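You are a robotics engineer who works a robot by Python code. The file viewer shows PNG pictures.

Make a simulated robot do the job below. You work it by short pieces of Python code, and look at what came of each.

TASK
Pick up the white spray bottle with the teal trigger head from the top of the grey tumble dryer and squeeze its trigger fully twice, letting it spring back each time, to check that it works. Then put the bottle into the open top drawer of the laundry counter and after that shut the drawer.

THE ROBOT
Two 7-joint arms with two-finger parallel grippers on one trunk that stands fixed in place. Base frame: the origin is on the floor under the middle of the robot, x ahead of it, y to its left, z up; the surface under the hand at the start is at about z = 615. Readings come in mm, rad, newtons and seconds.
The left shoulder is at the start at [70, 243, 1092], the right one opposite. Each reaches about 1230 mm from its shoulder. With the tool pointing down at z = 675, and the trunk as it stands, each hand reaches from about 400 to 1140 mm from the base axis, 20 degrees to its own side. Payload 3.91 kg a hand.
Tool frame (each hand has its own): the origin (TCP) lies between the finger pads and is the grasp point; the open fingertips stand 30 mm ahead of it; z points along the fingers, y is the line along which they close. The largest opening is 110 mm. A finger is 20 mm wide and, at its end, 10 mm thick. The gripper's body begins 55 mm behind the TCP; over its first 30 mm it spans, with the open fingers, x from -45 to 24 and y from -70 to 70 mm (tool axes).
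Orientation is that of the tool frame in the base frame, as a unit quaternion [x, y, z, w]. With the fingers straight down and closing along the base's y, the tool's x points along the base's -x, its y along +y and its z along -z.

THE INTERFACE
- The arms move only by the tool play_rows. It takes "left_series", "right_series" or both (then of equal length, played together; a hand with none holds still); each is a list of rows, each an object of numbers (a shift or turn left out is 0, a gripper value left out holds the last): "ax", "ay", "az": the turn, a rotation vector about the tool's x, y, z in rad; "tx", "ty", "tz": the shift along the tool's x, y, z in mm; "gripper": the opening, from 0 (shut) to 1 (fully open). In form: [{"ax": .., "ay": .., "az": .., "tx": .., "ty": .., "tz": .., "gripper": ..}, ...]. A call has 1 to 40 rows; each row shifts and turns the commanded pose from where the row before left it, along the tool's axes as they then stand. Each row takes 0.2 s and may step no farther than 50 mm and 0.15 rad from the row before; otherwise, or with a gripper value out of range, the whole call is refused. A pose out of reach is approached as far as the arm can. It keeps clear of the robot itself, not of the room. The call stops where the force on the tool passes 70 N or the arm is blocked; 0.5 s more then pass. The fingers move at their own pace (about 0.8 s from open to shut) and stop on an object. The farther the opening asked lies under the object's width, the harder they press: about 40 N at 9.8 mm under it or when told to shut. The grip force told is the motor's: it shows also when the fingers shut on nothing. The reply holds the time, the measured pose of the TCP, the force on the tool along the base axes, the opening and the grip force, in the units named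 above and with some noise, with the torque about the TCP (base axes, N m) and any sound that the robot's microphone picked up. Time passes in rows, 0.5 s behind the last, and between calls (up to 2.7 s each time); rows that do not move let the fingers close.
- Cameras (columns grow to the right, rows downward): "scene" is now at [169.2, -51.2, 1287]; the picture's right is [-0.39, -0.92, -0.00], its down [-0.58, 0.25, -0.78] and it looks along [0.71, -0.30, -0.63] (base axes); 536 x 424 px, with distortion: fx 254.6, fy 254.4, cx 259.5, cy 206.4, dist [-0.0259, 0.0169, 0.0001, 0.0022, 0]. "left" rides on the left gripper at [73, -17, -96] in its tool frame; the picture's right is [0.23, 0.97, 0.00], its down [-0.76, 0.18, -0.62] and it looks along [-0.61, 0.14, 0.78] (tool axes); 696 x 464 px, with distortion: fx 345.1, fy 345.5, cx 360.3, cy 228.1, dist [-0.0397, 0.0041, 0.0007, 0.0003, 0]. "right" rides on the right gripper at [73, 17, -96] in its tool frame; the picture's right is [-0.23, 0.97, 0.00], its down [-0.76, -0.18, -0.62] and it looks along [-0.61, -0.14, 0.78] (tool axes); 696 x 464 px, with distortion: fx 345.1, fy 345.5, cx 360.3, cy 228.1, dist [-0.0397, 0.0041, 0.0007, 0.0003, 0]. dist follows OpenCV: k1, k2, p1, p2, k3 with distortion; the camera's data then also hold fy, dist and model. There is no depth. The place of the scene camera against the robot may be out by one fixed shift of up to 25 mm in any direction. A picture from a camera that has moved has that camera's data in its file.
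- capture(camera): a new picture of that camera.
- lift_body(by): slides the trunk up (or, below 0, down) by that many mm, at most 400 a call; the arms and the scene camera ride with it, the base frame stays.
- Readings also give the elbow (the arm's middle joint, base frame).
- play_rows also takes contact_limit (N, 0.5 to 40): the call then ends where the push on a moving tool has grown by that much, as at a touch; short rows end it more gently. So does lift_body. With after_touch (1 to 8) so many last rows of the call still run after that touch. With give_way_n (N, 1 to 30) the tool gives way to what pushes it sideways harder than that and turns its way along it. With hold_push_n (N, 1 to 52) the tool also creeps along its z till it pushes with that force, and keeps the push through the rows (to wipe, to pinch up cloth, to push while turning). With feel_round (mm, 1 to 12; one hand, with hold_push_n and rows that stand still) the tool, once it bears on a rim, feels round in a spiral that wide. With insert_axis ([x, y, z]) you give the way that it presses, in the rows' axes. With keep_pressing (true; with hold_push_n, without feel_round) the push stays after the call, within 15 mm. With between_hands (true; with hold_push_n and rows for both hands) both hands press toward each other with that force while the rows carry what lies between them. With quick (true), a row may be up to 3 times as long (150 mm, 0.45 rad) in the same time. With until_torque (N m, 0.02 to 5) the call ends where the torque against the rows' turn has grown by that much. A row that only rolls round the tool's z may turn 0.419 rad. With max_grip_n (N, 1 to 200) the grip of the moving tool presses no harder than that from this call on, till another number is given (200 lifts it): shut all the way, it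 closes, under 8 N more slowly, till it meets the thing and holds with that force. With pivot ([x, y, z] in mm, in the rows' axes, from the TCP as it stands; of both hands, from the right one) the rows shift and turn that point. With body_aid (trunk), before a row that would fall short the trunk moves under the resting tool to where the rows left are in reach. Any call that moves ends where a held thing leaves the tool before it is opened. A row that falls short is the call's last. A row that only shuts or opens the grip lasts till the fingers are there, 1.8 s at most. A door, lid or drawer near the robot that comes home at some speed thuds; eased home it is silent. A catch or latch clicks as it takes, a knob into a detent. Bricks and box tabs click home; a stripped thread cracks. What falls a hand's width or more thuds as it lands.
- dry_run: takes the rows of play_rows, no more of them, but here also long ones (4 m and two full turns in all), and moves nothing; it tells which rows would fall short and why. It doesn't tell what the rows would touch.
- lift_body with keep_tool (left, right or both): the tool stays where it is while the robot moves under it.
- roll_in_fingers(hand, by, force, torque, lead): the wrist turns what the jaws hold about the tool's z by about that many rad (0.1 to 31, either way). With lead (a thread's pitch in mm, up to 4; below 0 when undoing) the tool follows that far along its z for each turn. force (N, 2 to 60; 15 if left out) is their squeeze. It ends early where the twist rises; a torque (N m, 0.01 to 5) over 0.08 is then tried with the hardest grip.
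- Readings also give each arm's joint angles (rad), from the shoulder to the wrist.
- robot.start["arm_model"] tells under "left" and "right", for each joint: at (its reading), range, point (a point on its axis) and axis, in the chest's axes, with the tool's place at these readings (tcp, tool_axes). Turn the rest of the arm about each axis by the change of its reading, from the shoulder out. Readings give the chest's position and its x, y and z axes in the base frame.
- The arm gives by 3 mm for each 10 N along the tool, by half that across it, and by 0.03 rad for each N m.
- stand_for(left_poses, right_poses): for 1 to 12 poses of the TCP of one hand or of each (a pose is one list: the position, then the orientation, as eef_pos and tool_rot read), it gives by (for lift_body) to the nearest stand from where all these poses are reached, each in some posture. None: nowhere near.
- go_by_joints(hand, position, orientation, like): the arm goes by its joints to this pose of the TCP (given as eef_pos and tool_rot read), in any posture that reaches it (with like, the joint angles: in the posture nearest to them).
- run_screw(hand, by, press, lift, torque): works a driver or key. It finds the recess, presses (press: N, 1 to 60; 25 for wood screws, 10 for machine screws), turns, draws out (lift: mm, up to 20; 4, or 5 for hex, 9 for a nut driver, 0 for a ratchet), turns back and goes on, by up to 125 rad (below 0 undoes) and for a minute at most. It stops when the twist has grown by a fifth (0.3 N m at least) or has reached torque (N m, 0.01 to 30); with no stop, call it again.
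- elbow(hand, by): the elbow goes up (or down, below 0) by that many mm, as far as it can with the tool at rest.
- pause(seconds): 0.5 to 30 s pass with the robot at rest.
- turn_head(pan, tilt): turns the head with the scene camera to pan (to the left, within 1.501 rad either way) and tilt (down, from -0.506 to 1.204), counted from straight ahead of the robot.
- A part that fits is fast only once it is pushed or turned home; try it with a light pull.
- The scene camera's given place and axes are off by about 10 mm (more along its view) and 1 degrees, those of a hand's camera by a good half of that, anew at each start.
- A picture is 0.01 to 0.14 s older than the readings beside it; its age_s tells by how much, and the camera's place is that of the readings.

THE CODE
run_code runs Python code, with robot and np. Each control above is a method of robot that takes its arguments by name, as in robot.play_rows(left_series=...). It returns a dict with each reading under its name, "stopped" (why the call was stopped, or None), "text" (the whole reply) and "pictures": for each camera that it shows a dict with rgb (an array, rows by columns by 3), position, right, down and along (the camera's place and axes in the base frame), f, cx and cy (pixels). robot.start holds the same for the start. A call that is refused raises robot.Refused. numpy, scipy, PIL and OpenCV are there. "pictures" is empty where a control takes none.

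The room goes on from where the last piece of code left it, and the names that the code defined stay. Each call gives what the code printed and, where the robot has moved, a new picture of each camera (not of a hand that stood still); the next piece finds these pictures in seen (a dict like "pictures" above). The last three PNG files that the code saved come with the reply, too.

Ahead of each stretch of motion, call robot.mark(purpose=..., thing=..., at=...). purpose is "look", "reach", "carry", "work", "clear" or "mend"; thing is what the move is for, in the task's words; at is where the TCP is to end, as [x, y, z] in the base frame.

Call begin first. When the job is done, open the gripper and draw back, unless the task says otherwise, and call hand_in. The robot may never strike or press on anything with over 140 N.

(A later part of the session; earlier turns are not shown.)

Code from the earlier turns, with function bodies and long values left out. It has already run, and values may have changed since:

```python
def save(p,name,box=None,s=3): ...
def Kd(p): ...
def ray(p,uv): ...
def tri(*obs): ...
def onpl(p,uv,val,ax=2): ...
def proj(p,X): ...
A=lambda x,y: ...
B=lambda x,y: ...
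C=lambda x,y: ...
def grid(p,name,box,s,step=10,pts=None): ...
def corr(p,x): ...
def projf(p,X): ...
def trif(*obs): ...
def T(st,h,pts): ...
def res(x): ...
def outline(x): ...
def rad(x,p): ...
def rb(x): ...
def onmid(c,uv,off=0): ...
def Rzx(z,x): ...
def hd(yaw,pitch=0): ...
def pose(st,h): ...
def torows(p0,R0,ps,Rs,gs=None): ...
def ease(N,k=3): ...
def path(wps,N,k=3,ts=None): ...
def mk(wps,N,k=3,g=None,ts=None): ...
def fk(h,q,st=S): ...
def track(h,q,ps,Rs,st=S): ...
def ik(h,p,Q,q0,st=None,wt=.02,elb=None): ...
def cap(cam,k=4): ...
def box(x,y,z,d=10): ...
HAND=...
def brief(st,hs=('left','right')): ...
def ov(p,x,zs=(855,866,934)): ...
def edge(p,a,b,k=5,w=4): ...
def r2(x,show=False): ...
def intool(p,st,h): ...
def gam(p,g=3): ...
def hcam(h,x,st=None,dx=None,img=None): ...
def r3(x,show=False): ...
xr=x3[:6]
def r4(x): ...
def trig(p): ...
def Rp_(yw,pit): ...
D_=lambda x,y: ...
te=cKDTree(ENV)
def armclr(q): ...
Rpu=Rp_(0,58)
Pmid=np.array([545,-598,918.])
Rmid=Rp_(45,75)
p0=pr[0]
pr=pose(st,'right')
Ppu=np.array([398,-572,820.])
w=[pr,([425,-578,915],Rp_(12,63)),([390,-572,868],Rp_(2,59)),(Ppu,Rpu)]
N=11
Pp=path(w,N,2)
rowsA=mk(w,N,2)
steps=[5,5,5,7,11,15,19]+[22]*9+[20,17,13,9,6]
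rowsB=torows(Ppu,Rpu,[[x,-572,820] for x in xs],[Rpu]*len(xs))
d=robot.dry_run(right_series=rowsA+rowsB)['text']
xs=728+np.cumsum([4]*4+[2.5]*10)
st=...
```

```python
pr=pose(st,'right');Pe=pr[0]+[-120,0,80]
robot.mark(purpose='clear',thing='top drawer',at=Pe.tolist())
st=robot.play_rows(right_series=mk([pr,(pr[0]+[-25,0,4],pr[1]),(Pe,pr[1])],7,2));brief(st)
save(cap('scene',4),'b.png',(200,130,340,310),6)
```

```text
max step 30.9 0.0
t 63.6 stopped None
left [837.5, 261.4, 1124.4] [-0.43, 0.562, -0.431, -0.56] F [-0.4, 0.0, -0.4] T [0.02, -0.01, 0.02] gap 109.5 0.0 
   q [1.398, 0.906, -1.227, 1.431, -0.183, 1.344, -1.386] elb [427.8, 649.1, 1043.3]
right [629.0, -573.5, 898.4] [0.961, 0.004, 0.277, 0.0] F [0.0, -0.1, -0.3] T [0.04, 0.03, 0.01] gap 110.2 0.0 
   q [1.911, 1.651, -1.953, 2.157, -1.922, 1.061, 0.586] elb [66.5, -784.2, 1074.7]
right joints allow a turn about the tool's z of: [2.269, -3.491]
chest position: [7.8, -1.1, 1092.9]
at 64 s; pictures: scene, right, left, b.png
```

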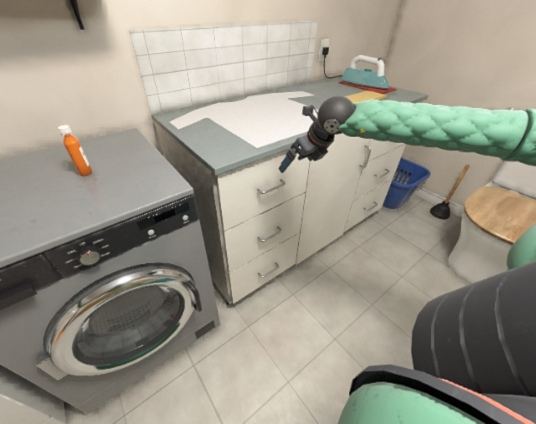

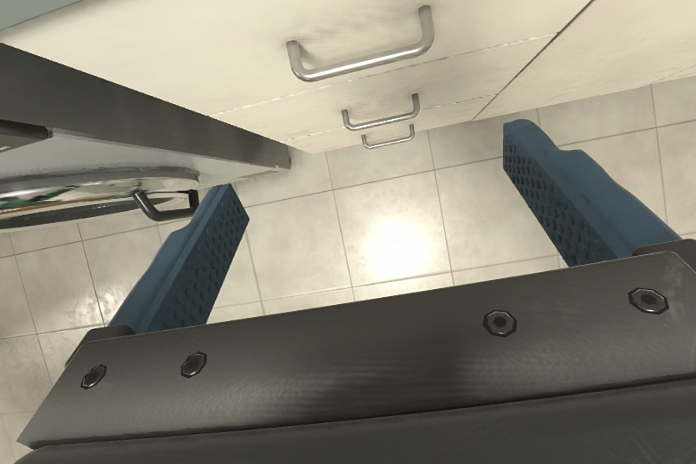

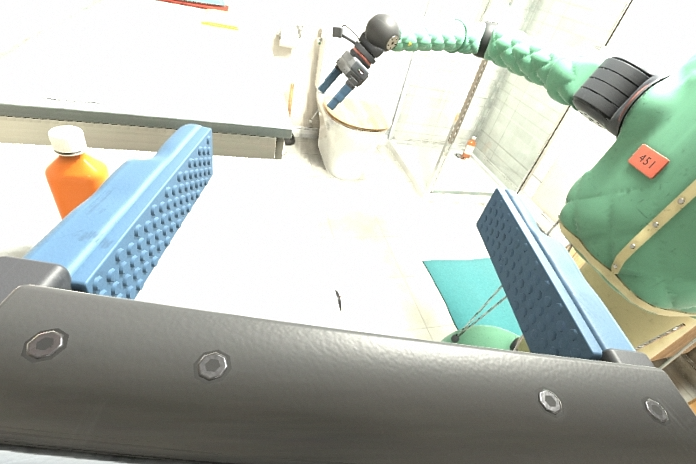

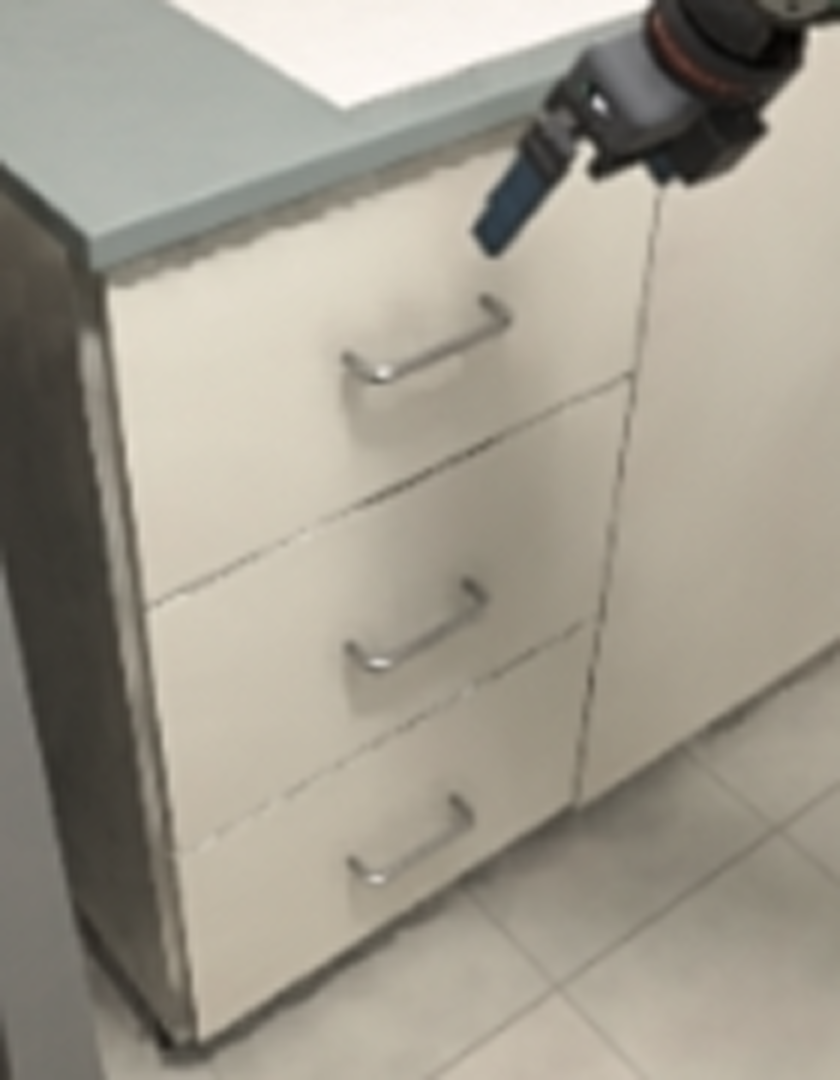

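Request:
hand_in()

```text
Handed in.
```

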